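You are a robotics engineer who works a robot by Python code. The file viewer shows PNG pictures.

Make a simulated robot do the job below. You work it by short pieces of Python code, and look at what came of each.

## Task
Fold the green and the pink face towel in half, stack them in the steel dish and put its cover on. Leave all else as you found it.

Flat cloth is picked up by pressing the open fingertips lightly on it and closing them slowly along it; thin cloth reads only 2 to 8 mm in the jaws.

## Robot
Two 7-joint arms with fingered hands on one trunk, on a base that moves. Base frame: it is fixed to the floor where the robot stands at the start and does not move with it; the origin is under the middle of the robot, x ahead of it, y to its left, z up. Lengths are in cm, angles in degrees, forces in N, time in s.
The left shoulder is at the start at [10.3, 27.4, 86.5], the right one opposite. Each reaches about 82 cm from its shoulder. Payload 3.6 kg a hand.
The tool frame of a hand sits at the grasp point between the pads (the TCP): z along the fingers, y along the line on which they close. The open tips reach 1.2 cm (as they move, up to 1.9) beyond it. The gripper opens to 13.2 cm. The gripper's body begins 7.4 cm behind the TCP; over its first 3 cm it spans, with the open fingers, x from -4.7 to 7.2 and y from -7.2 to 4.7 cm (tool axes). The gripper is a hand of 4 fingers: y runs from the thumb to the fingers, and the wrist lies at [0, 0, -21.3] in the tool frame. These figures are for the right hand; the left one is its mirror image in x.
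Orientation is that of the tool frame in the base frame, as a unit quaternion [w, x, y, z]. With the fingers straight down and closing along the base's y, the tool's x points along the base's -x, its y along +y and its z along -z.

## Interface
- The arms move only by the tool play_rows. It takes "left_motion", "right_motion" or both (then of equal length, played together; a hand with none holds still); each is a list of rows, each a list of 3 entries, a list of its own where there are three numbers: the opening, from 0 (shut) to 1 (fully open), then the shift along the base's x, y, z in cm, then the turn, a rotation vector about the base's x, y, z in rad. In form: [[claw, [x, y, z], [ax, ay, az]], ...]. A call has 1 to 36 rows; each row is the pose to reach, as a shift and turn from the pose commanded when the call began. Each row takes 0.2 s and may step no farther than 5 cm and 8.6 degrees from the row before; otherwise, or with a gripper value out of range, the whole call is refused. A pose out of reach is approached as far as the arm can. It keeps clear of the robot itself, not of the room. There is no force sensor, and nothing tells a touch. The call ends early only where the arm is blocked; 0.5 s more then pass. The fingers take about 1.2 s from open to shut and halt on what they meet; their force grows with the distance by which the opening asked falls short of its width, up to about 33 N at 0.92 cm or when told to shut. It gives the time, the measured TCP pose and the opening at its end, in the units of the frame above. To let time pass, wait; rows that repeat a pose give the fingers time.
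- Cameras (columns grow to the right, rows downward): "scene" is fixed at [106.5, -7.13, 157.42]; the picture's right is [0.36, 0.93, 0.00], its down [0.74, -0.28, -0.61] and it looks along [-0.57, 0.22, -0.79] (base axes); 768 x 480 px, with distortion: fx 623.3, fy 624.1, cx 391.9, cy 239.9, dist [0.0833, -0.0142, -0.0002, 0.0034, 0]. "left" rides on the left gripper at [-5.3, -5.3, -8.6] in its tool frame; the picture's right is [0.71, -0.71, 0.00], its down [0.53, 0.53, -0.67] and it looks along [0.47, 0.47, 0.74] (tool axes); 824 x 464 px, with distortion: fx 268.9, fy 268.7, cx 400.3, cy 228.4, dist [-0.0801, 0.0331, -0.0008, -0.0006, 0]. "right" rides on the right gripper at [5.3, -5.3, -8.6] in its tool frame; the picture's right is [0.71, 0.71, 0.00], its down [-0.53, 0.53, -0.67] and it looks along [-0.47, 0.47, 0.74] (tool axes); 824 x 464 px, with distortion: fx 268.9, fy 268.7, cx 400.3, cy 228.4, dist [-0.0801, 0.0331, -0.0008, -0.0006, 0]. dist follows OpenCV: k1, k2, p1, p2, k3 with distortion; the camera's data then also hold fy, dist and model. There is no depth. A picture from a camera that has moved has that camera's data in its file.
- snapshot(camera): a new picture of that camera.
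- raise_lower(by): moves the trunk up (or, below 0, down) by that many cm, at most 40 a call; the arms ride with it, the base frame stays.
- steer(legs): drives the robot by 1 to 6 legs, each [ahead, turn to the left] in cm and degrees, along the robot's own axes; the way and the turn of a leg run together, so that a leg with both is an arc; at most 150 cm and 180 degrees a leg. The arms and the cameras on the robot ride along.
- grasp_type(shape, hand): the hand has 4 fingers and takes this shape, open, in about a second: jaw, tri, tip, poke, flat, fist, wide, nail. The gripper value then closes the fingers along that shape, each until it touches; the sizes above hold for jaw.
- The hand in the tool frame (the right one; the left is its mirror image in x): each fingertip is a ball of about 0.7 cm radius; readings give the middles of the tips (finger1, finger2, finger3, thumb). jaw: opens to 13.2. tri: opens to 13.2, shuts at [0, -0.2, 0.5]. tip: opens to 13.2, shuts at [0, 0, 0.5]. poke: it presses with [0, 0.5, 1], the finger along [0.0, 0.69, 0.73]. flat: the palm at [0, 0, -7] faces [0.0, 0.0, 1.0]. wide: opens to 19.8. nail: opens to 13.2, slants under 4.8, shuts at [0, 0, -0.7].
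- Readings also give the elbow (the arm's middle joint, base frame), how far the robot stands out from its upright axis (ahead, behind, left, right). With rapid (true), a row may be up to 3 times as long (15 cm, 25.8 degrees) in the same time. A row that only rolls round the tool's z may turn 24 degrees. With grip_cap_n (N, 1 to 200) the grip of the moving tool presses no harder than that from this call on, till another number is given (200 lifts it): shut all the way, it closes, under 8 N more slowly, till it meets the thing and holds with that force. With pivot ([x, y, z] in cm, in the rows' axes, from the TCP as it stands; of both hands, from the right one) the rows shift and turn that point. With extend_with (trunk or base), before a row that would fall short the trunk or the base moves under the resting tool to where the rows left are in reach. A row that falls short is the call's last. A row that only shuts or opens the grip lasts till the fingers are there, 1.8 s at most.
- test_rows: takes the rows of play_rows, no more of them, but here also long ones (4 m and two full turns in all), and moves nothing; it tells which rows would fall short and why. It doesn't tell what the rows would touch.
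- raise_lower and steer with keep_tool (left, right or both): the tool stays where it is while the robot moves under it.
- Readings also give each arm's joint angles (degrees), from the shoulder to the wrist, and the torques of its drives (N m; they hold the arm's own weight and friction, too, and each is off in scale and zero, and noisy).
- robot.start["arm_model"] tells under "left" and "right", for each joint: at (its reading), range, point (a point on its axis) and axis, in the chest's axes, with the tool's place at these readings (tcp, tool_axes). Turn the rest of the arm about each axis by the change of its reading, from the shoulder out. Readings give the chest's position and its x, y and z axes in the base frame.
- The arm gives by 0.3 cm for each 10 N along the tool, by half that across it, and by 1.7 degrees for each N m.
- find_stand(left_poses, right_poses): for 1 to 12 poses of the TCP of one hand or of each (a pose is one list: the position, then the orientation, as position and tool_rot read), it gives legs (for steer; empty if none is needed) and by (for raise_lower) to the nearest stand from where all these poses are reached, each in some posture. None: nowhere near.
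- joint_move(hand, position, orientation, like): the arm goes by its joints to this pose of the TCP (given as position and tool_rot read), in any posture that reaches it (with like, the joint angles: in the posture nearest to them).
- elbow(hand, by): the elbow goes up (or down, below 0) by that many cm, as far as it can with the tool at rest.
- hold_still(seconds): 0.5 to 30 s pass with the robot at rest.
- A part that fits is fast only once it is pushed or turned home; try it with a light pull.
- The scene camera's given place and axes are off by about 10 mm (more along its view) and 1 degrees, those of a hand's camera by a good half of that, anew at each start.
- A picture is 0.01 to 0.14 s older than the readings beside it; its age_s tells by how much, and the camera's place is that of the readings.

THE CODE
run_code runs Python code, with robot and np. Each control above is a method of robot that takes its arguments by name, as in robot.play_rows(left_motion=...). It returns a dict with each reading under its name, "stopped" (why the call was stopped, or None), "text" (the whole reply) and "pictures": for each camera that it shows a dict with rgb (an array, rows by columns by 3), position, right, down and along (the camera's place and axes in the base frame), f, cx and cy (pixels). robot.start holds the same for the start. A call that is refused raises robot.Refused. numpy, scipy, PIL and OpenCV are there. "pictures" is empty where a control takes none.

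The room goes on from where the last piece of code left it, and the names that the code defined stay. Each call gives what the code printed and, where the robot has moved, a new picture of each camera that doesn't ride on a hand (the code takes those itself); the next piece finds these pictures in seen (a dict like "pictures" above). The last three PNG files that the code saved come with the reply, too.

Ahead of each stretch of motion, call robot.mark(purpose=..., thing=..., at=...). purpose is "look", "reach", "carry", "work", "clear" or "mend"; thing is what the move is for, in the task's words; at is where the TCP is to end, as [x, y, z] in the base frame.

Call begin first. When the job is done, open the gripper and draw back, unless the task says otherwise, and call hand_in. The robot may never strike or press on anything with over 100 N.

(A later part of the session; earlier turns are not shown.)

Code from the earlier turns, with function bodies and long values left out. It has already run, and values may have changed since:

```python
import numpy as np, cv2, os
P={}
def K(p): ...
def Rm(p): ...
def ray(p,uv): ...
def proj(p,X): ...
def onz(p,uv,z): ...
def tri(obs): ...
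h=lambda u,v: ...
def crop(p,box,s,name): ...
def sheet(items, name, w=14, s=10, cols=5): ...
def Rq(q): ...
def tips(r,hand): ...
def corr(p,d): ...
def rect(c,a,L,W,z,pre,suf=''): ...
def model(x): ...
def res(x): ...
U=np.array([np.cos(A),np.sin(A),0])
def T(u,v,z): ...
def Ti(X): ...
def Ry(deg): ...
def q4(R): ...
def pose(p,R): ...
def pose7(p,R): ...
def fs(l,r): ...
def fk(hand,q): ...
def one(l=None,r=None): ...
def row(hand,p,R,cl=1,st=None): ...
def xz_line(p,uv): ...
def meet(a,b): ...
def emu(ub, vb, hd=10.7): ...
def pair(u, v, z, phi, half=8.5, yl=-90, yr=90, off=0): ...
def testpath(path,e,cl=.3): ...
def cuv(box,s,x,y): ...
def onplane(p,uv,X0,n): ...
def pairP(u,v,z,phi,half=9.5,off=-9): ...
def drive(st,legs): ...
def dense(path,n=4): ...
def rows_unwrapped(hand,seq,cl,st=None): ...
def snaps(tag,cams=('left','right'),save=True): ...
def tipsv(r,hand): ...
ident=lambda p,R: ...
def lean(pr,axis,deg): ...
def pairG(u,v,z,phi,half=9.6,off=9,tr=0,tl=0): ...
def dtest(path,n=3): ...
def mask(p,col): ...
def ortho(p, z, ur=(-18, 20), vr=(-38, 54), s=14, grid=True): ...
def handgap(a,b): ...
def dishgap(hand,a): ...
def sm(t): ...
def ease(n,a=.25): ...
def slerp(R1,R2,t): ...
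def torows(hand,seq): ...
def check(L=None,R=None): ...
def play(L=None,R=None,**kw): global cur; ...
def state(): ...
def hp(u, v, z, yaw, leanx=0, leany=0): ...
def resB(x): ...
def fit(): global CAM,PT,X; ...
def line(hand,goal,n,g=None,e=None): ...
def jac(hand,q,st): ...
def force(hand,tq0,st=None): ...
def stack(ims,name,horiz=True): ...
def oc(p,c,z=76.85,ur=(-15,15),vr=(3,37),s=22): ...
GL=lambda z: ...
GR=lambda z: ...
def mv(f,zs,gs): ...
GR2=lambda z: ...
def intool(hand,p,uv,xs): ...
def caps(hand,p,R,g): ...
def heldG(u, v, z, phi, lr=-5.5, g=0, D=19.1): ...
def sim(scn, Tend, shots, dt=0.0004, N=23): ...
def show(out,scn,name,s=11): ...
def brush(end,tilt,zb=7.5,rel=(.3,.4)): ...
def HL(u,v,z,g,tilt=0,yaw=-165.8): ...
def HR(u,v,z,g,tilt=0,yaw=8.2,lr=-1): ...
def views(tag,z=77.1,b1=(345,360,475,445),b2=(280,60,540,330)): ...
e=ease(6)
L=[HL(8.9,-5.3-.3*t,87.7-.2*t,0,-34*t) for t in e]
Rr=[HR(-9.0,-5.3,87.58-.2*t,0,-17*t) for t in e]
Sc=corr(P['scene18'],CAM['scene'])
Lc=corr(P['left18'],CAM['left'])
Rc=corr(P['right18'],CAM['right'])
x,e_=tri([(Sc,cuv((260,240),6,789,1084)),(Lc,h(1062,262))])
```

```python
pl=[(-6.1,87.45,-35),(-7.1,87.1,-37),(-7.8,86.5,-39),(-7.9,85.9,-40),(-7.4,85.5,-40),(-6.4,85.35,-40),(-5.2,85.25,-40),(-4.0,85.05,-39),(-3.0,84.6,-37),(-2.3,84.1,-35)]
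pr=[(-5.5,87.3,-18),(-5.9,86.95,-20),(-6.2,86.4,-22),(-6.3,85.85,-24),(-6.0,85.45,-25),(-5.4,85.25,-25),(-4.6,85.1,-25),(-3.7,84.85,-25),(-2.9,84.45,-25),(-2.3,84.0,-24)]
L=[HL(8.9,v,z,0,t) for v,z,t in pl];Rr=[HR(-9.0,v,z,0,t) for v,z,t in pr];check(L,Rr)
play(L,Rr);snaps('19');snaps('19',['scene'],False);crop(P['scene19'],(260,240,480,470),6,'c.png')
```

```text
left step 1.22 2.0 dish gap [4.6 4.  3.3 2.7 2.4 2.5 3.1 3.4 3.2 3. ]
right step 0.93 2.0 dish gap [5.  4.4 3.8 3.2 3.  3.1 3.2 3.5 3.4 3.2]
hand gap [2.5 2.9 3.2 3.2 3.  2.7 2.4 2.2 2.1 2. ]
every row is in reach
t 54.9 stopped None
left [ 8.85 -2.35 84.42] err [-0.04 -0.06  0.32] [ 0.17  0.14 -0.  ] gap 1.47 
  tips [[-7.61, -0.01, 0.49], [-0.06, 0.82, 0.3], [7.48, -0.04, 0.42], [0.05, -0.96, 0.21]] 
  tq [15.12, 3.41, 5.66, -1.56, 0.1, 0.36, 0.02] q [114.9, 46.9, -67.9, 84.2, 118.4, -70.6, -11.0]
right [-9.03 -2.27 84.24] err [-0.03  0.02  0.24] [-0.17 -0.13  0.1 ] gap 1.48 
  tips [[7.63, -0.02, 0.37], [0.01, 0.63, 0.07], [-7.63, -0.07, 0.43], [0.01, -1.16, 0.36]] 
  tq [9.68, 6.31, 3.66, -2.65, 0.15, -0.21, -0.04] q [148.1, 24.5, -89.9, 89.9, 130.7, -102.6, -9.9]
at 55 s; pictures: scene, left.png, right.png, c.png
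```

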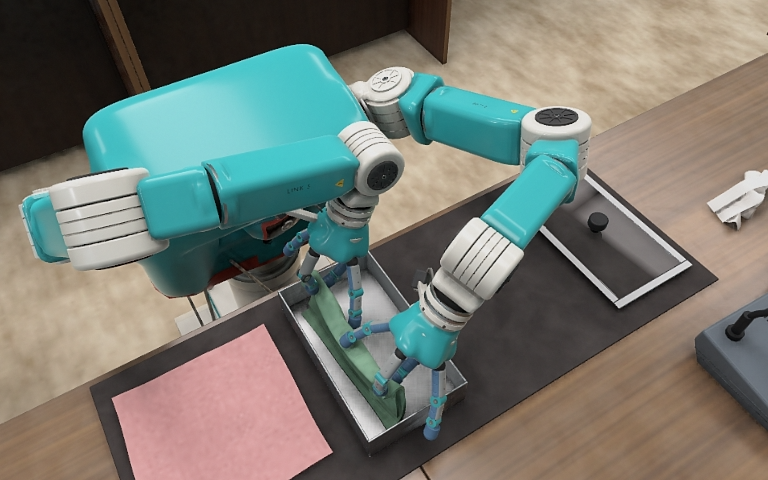

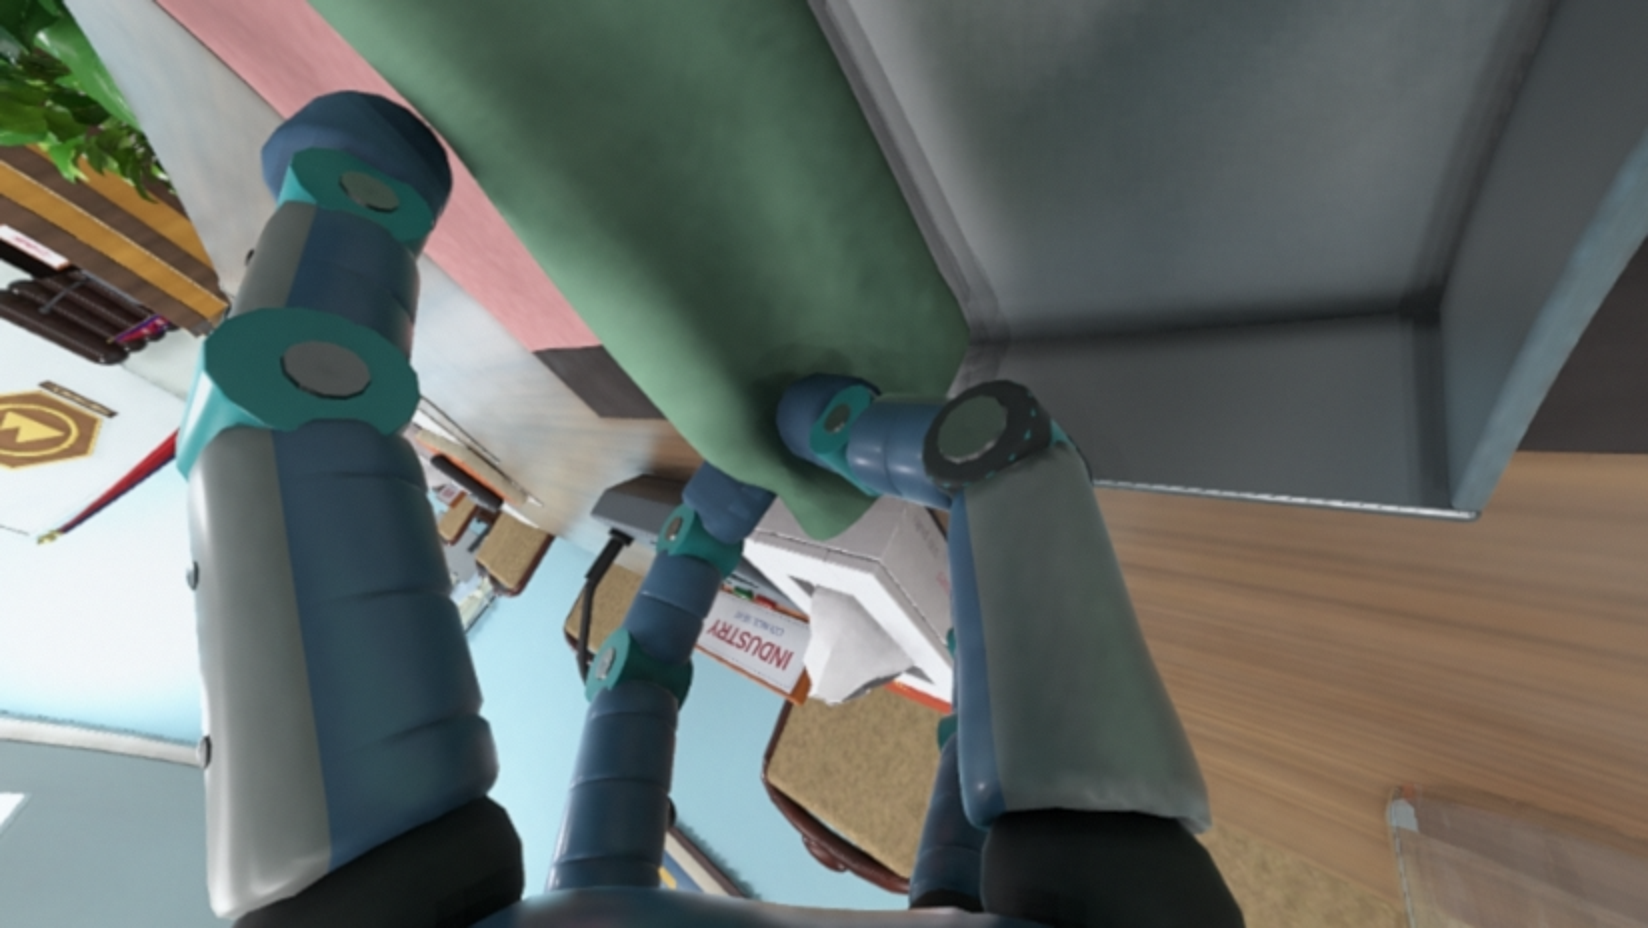

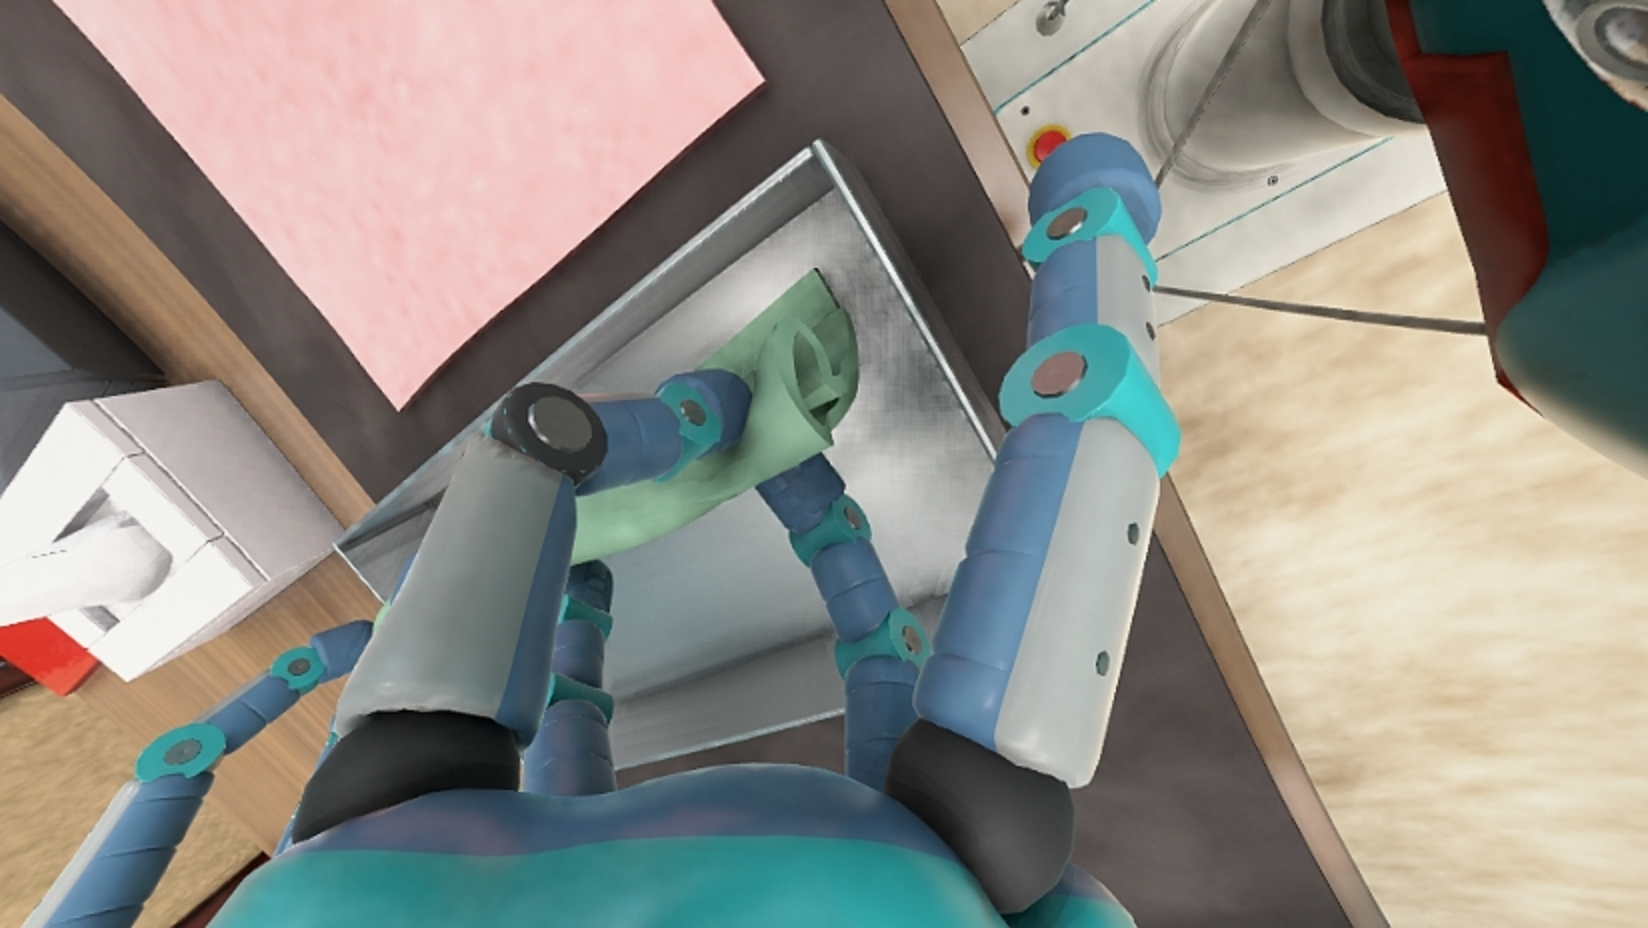

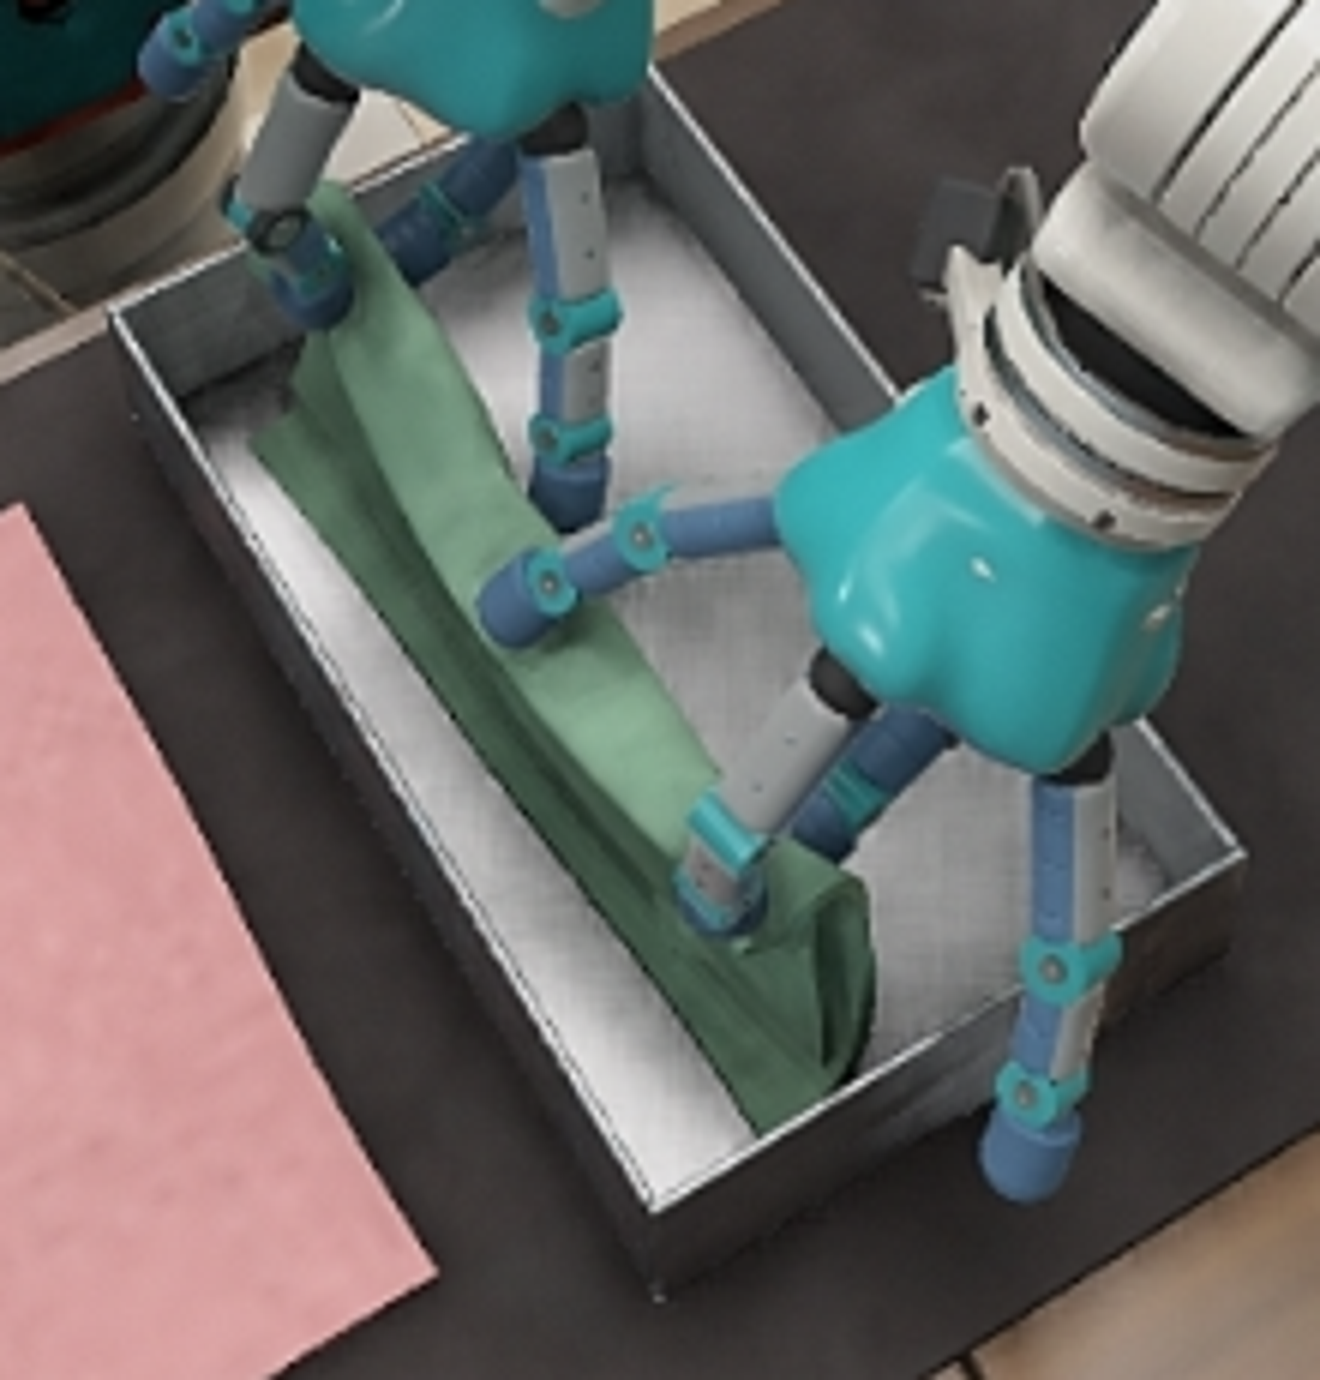

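```python
Sc=corr(P['scene19'],CAM['scene'])
for xy in[(248,445),(480,760),(760,1132)]: print(Ti(onz(Sc,cuv((260,240),6,*xy),76.85)))
pts=[(-1.7,83.65,.93),(-.9,82.9,.82),(-.1,82.0,.68),(.6,81.1,.53),(1.2,80.3,.38),(1.65,79.65,.26),(1.9,79.25,.18)]
L=[HL(8.8,v,z,0,-35*t) for v,z,t in pts];Rr=[HR(-9.1,v,z-.1,0,-24*t) for v,z,t in pts];check(L,Rr)
play(L[:3],Rr[:3]);snaps('20');snaps('20',['scene'],False);crop(P['scene20'],(260,240,480,470),6,'c.png')
```

```text
[-10.5   -5.54  76.85]
[ 0.07 -4.81 76.85]
[11.07 -3.91 76.85]
left step 1.2 5.3 dish gap [2.7 2.4 2.  1.7 1.1 0.7 0.5]
right step 1.2 3.6 dish gap [2.9 2.7 2.5 2.1 1.4 0.9 0.6]
hand gap [2.  2.  2.  2.  1.9 1.9 1.9]
every row is in reach
t 56.2 stopped None
left [ 8.76 -0.05 82.24] err [-0.05  0.04  0.24] [ 0.07  0.32 -0.07] gap 1.47 
  tips [[-7.61, -0.01, 0.49], [0.0, 0.77, 0.27], [7.48, -0.04, 0.42], [-0.03, -1.06, 0.23]] 
  tq [15.28, 3.28, 5.47, -1.82, 0.07, 0.19, 0.01] q [117.5, 45.6, -71.8, 83.3, 115.6, -78.1, -9.7]
right [-9.16 -0.16 82.26] err [-0.05 -0.07  0.36] [-0.23  0.27 -0.01] gap 1.5 
  tips [[7.63, -0.02, 0.37], [0.01, 0.63, 0.07], [-7.63, -0.07, 0.43], [0.01, -1.16, 0.36]] 
  tq [10.51, 5.27, 4.66, -2.87, 0.24, -0.27, -0.06] q [145.4, 25.2, -88.1, 91.9, 128.8, -95.1, -7.8]
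at 56 s; pictures: scene, left.png, right.png, c.png
```

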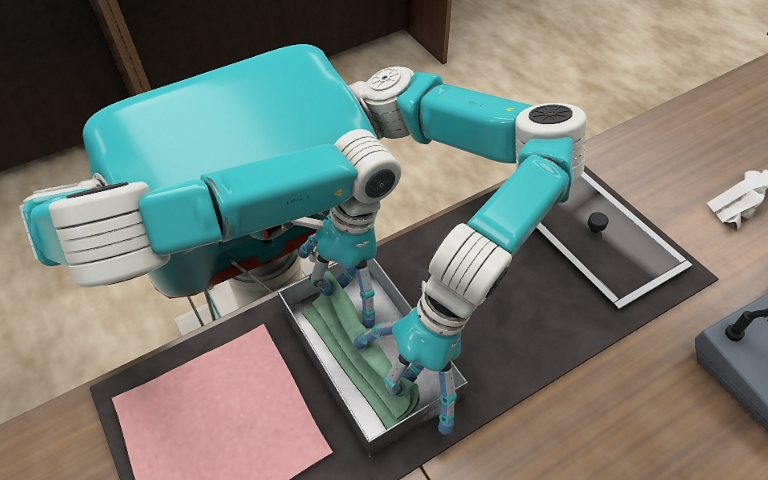

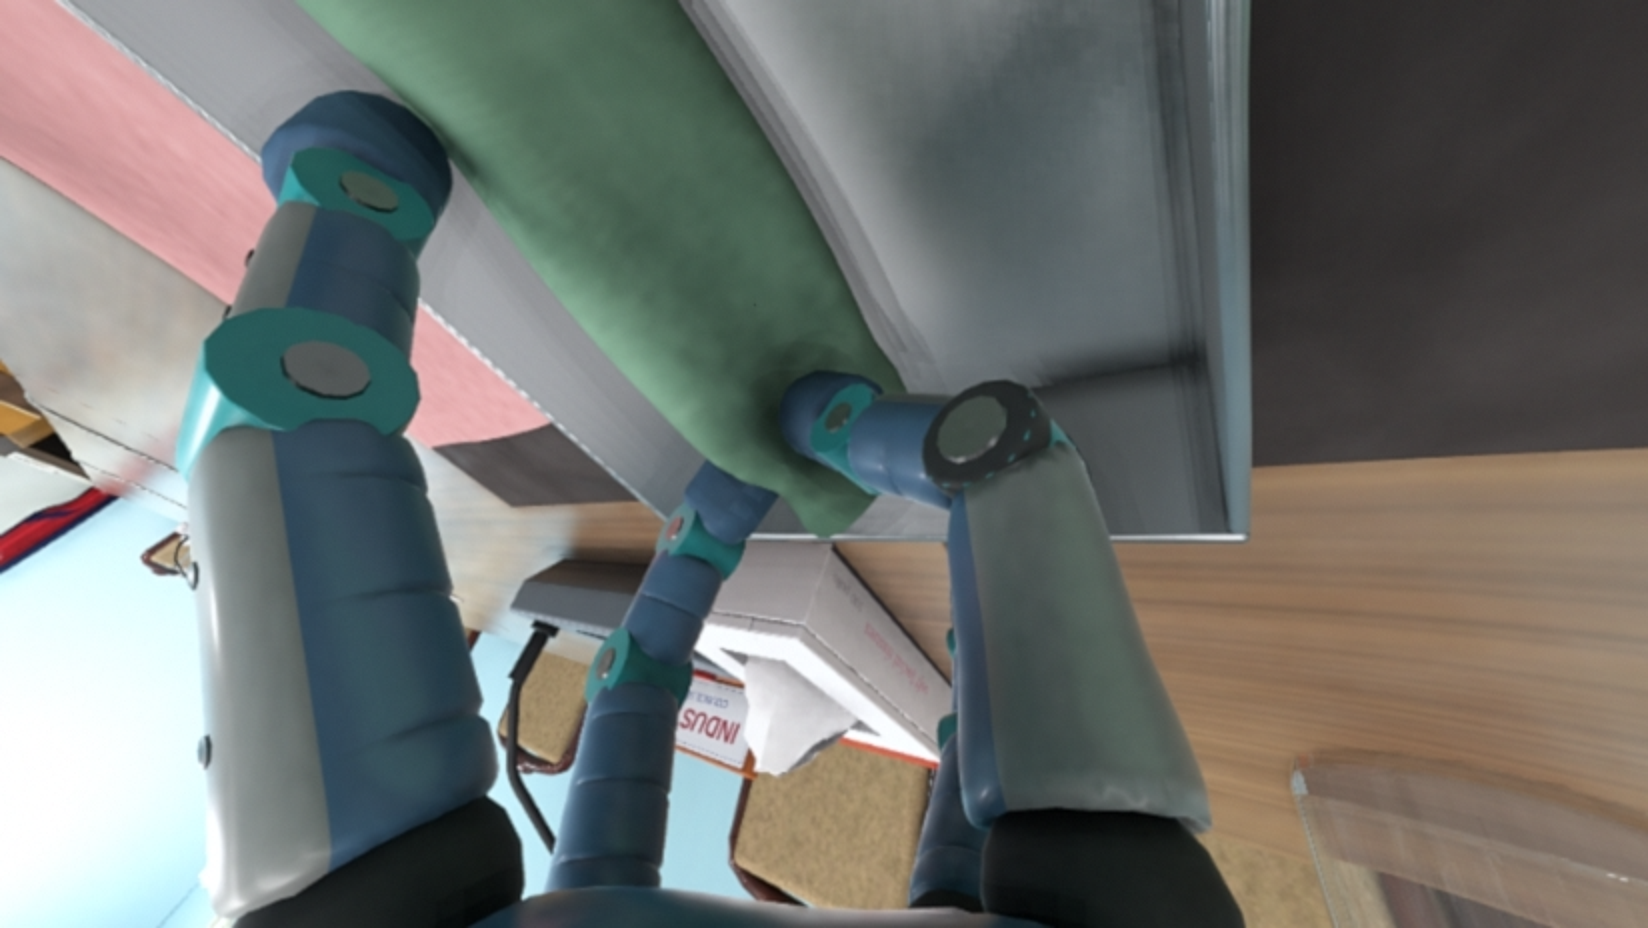

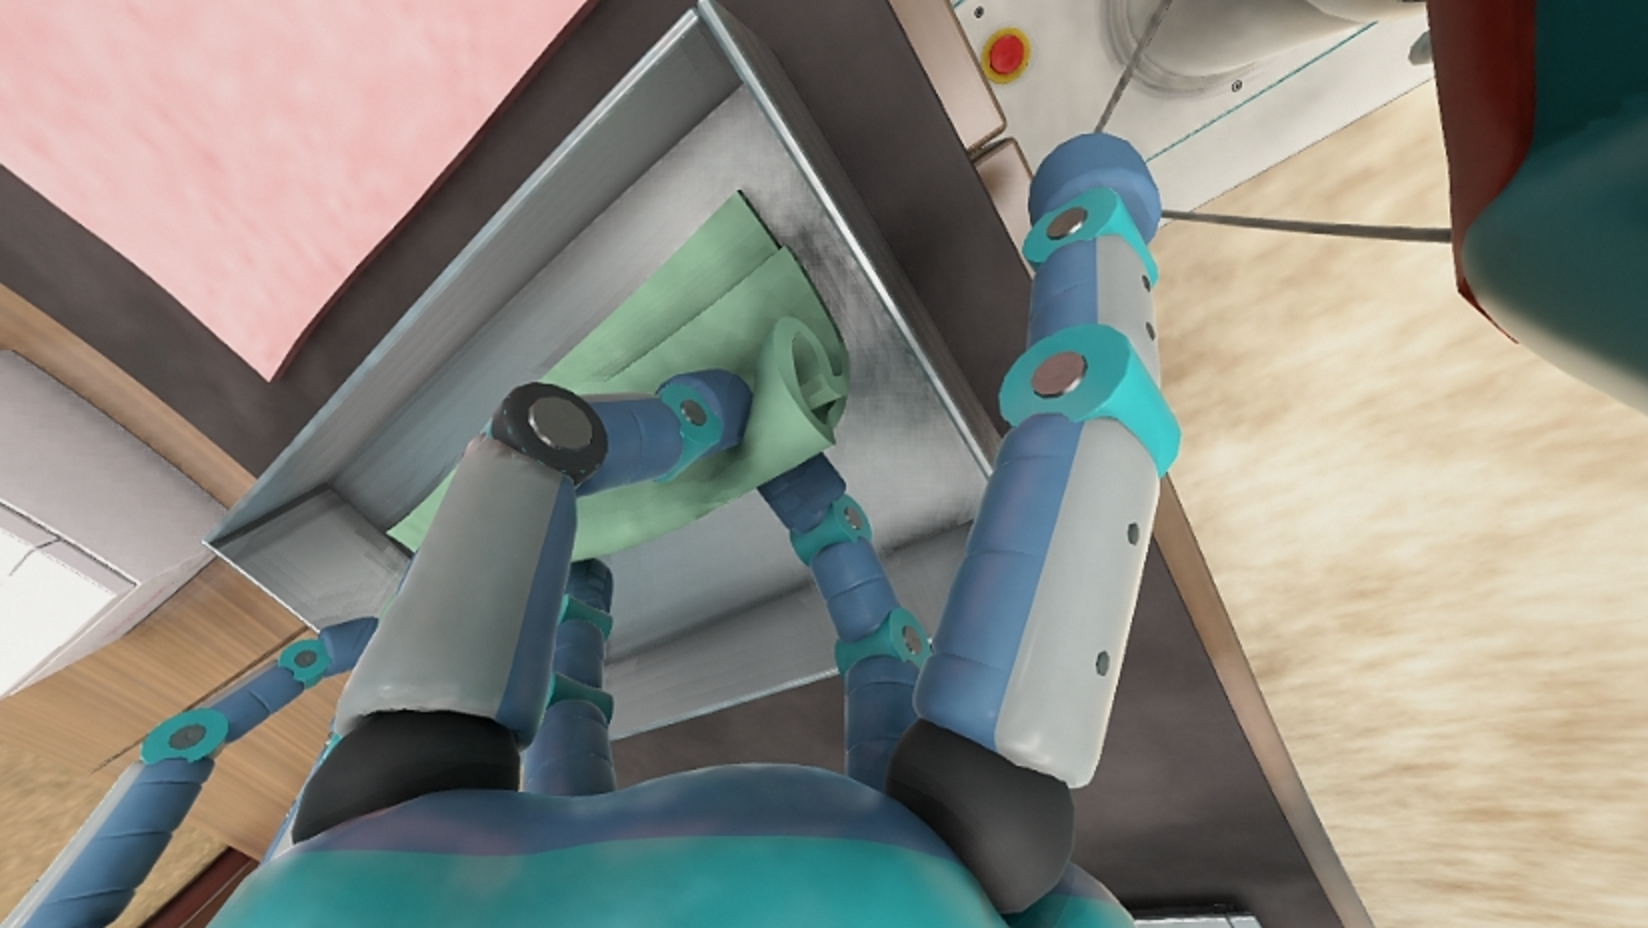

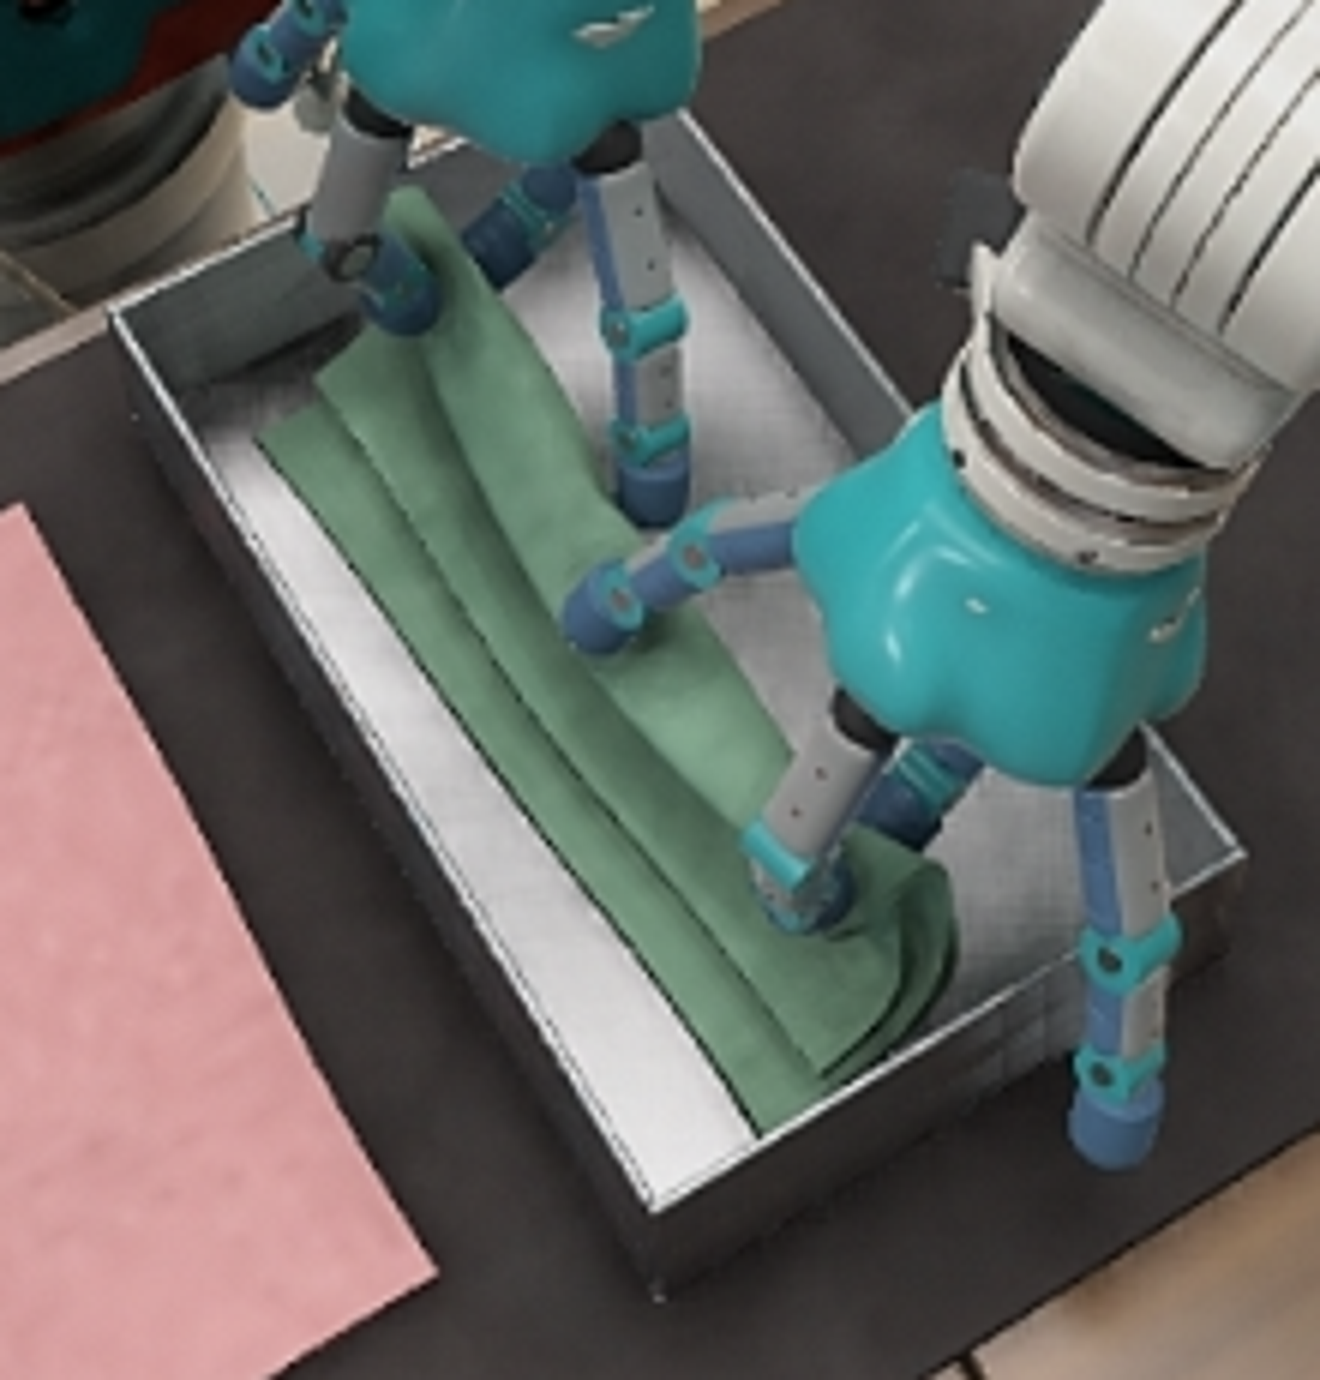

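```python
Sc=corr(P['scene20'],CAM['scene']);Rc=corr(P['right20'],CAM['right'])
for nm,s_,r_ in[('bottom R',(255,438),(739,190)),('top R',(314,377),(785,246))]:
    x,e_=tri([(Sc,cuv((260,240),6,*s_)),(Rc,h(*r_))]);print(nm,Ti(x),e_)
print('bottom L',Ti(onz(Rc,h(386,532),76.85)),[Ti(onz(Sc,cuv((260,240),6,822,1075),z)) for z in(77.2,77.8)])
print('mid',Ti(onz(Sc,cuv((260,240),6,500,775),76.85)),Ti(onz(Sc,cuv((260,240),6,545,735),77.3)))
crop(P['scene20'],(375,380,435,440),16,'a.png');crop(P['right20'],(340,80,450,240),7,'b.png')
```

```text
bottom R [-10.42  -5.3   77.09] [0.04741360442039742, 0.047413604420395286]
top R [-10.79  -3.41  77.81] [0.025530995603885394, 0.02553099560388346]
bottom L [12.14 -4.02 76.85] [array([10.83, -2.15, 77.2 ]), array([11.04, -2.29, 77.8 ])]
mid [ 0.65 -4.6  76.85] [ 0.53 -3.3  77.3 ]
at 56 s; pictures: a.png, b.png
```

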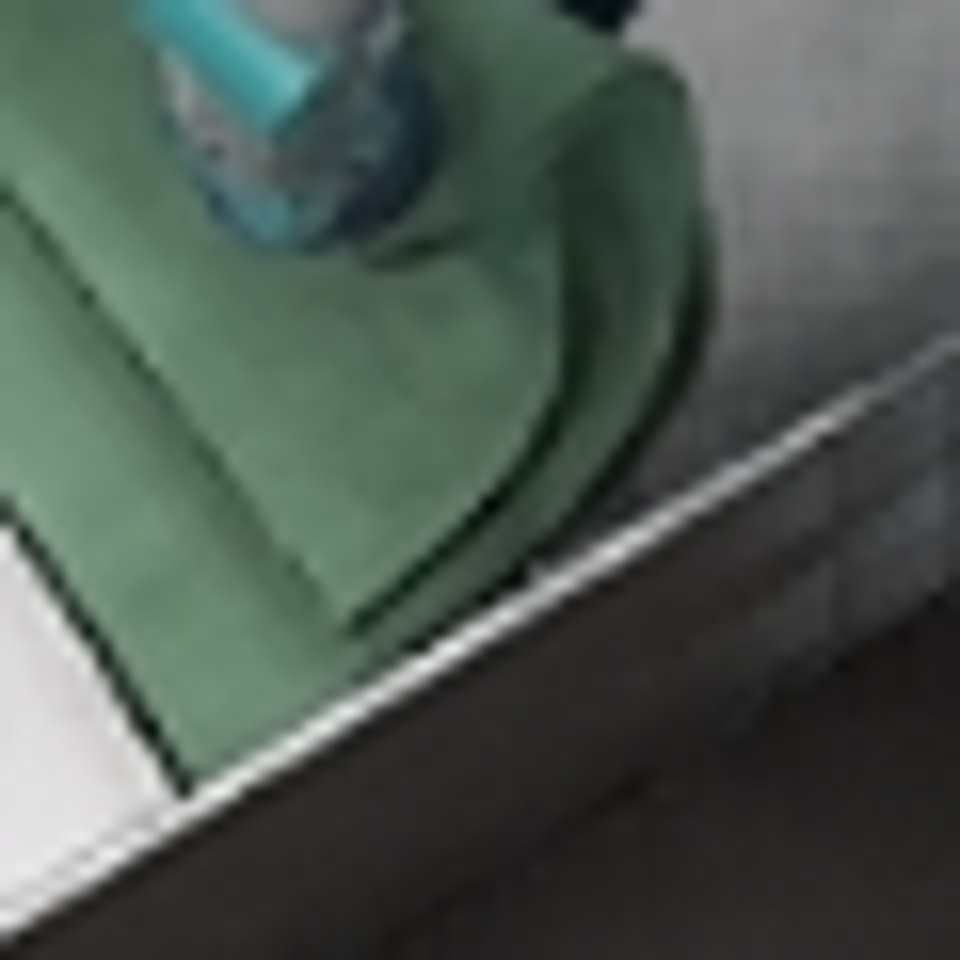

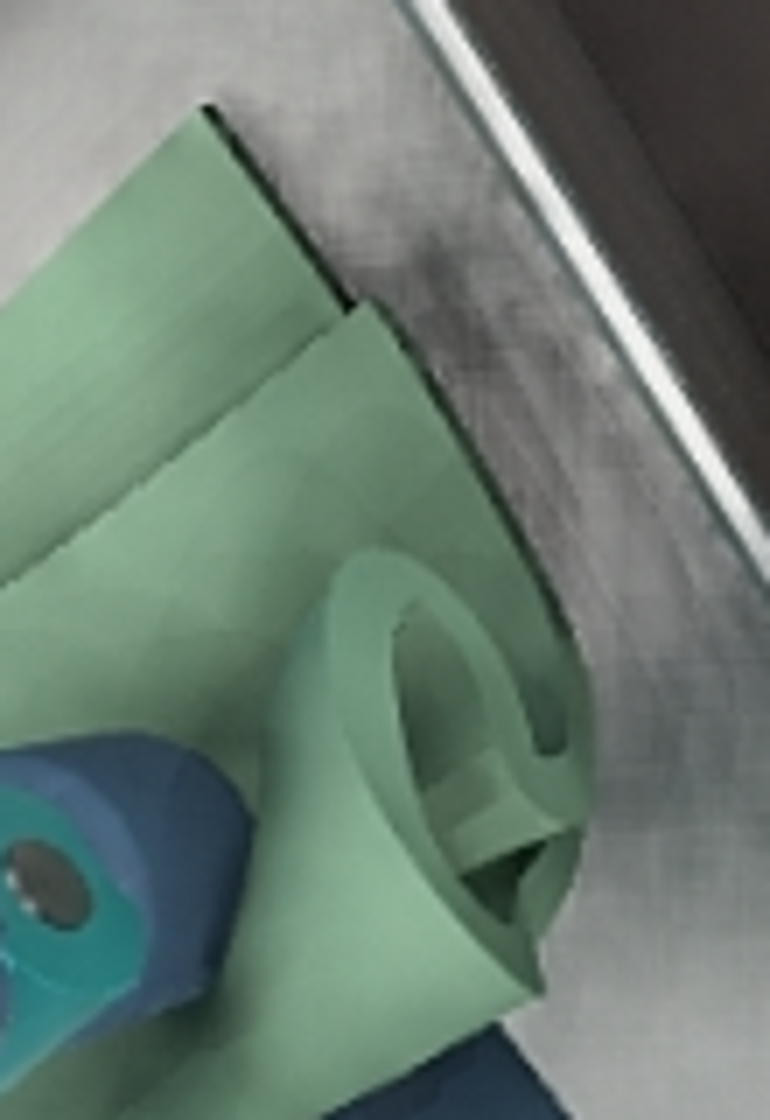

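```python
pts=[(0,81.4,.5),(.1,80.6,.3),(.3,79.9,.15),(.7,79.35,.1),(1.3,79.0,.1),(1.6,78.9,.1)]
L=[HL(8.6,v-.15*i/5,z,0,-35*t) for i,(v,z,t) in enumerate(pts)];Rr=[HR(-9.3,v,z-.1,0,-24*t) for v,z,t in pts];check(L,Rr)
play(L,Rr);snaps('21');snaps('21',['scene'],False);crop(P['scene21'],(260,240,480,470),6,'c.png')
```

```text
left step 0.8 7.0 dish gap [1.7 1.4 1.2 1.  0.7 0.7]
right step 0.81 4.8 dish gap [2.2 2.1 1.9 1.6 1.1 0.8]
hand gap [2. 2. 2. 2. 2. 2.]
every row is in reach
t 57.9 stopped None
left [ 8.34  1.39 79.02] err [-0.24 -0.11  0.12] [-0.06 -0.01 -0.05] gap 1.52 
  tips [[-7.61, -0.01, 0.49], [0.03, 0.77, 0.18], [7.48, -0.04, 0.42], [0.01, -1.1, 0.28]] 
  tq [13.91, 3.65, 4.69, -1.8, -0.21, -0.02, -0.02] q [124.1, 37.6, -81.0, 77.5, 112.3, -89.9, -8.3]
right [-9.19  1.57 79.06] err [ 0.12 -0.01  0.26] [0.04 0.13 0.08] gap 1.44 
  tips [[7.63, -0.02, 0.37], [0.0, 0.74, 0.21], [-7.63, -0.07, 0.43], [0.0, -1.05, 0.47]] 
  tq [10.1, 4.35, 4.45, -2.13, 0.31, 0.06, -0.02] q [141.3, 30.9, -86.9, 101.8, 124.0, -79.2, -3.7]
at 58 s; pictures: scene, left.png, right.png, c.png
```

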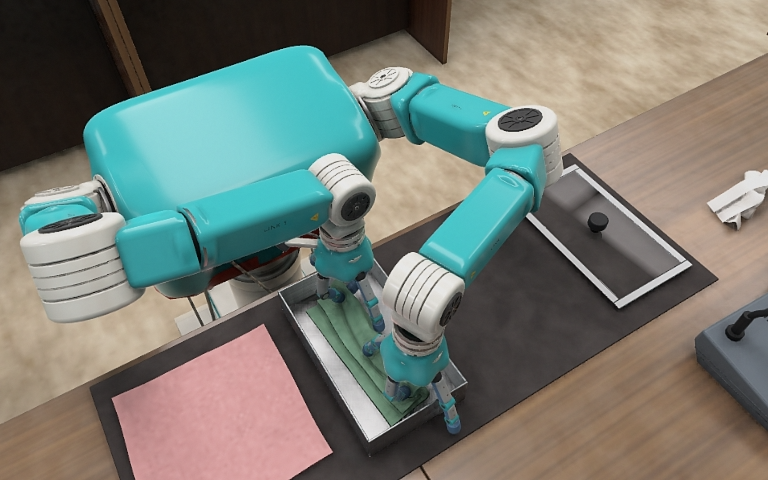

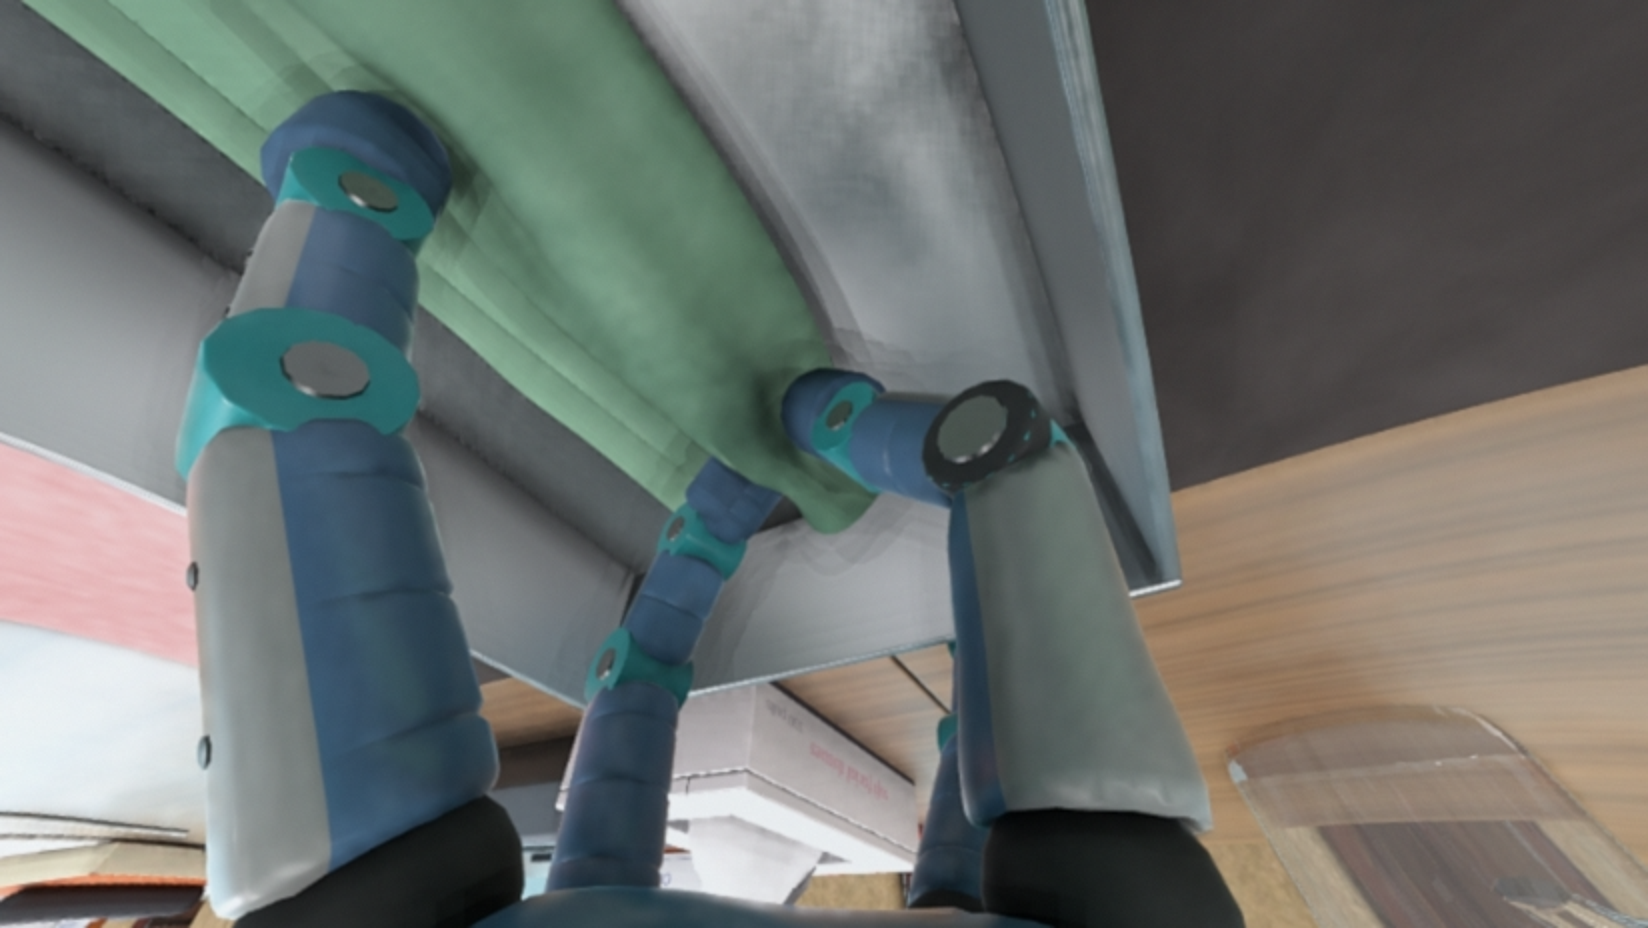

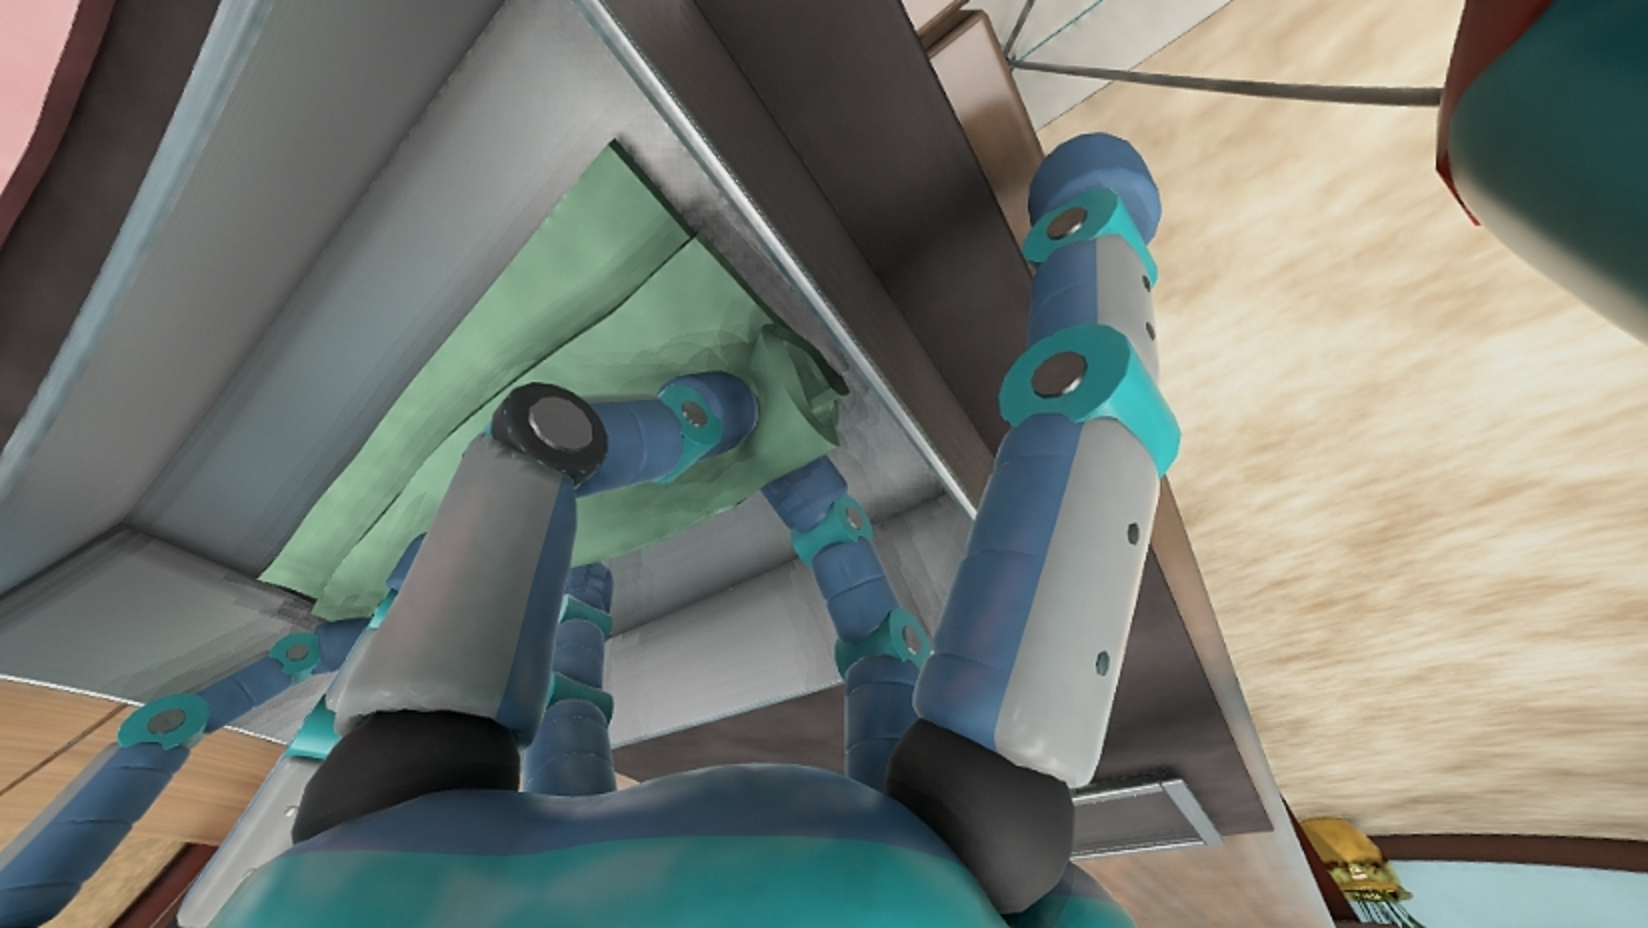

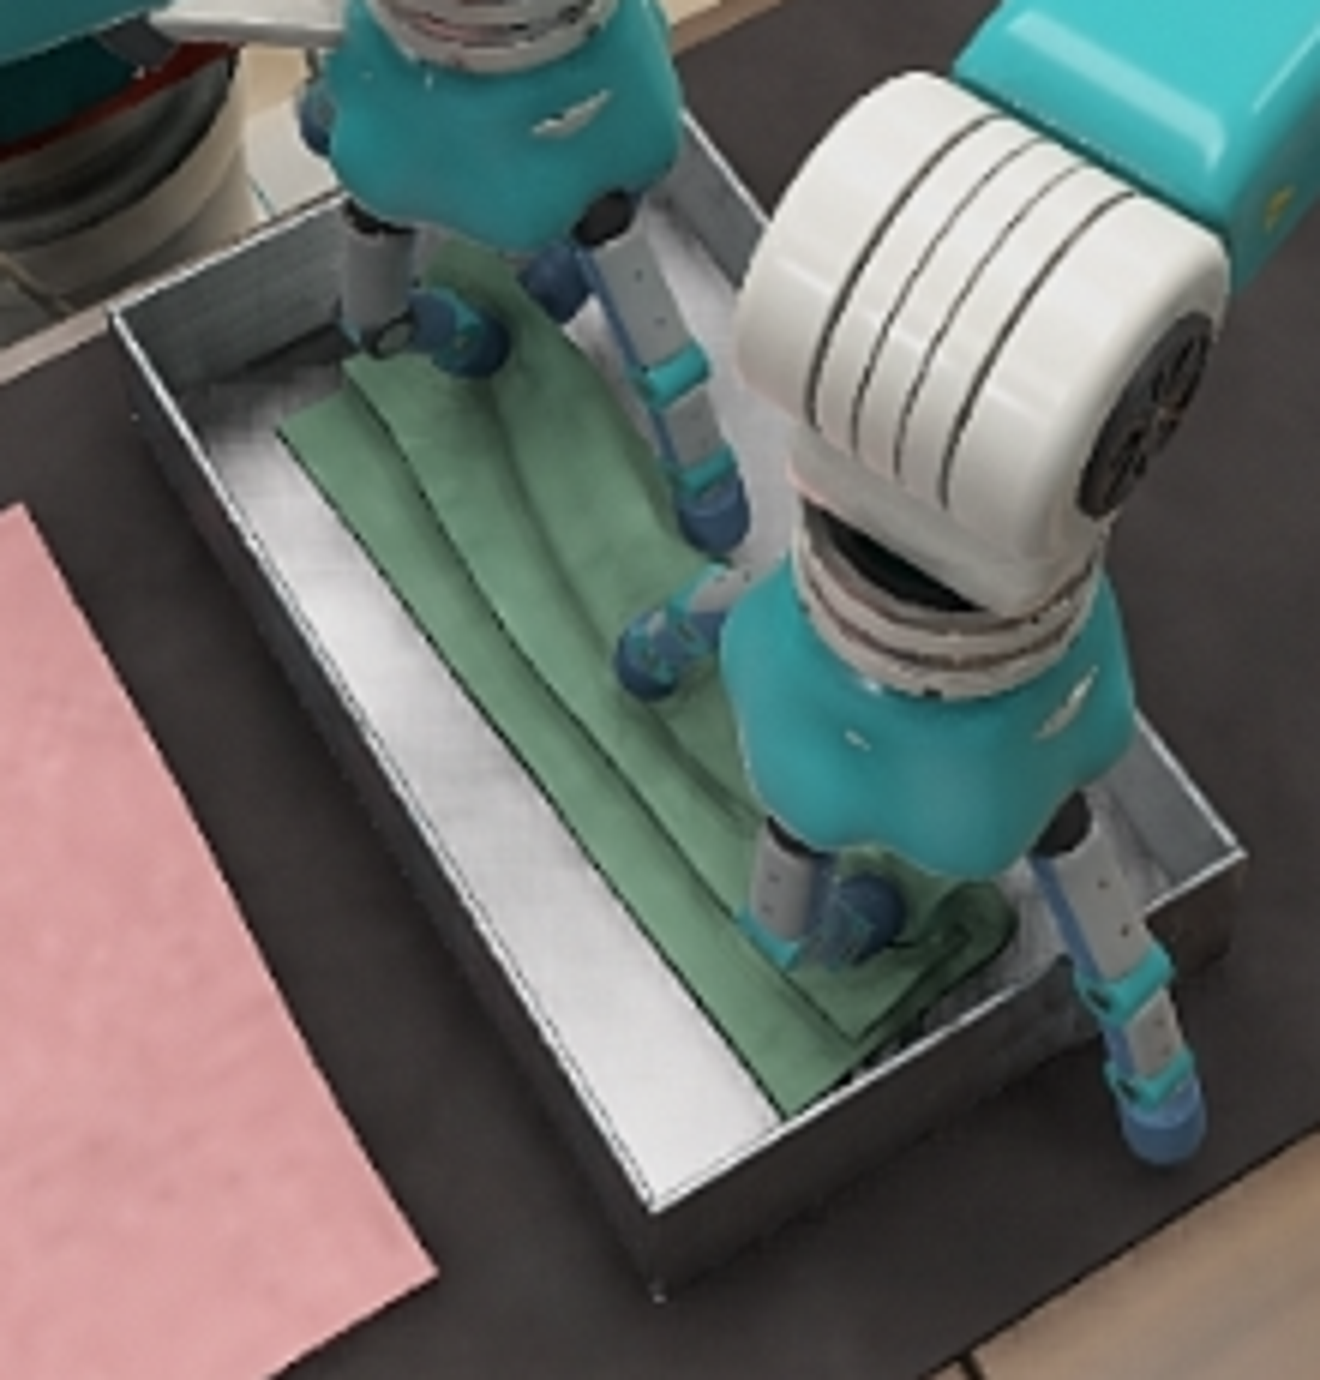

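```python
pts=[(1.5,78.9,.16),(1.3,79.2,.24),(1.5,80.1,.24),(2.0,81.2,.24),(2.8,82.3,.24),(3.6,83.1,.24),(3.9,83.5,.24)]
L=[HL(8.6,v,z,g,-2) for v,z,g in pts];Rr=[HR(-9.3,v,z-.1,g,-2) for v,z,g in pts];check(L,Rr)
play(L,Rr);snaps('22');snaps('22',['scene'],False);crop(P['scene22'],(260,240,480,470),6,'c.png')
```

```text
left step 1.36 1.5 dish gap [0.8 1.  1.2 1.2 1.2 0.9 1. ]
right step 1.36 0.4 dish gap [0.7 0.8 1.1 1.1 1.1 0.8 0.9]
hand gap [1.6 1.6 1.6 1.6 1.6 1.6 1.6]
every row is in reach
t 59.8 stopped None
left [ 8.63  3.76 83.53] err [ 0.05 -0.13  0.03] [0.01 0.18 0.06] gap 3.17 
  tips [[-9.51, -0.02, -0.95], [0.01, 2.38, 0.44], [9.63, 0.02, -1.05], [0.01, -2.31, 0.44]] 
  tq [15.35, 4.15, 5.1, -1.9, 0.05, -0.07, 0.03] q [127.0, 40.1, -79.1, 75.0, 114.0, -96.5, -10.9]
right [-9.46  3.85 83.66] err [-0.15 -0.08  0.26] [-0.38  0.17  0.08] gap 3.11 
  tips [[9.62, -0.03, -0.96], [0.0, 2.3, 0.56], [-9.61, -0.03, -0.92], [0.05, -2.23, 0.45]] 
  tq [10.27, 6.03, 4.83, -3.29, 0.0, -0.14, -0.09] q [144.8, 27.7, -84.2, 92.7, 128.2, -85.1, -6.6]
at 60 s; pictures: scene, left.png, right.png, c.png
```

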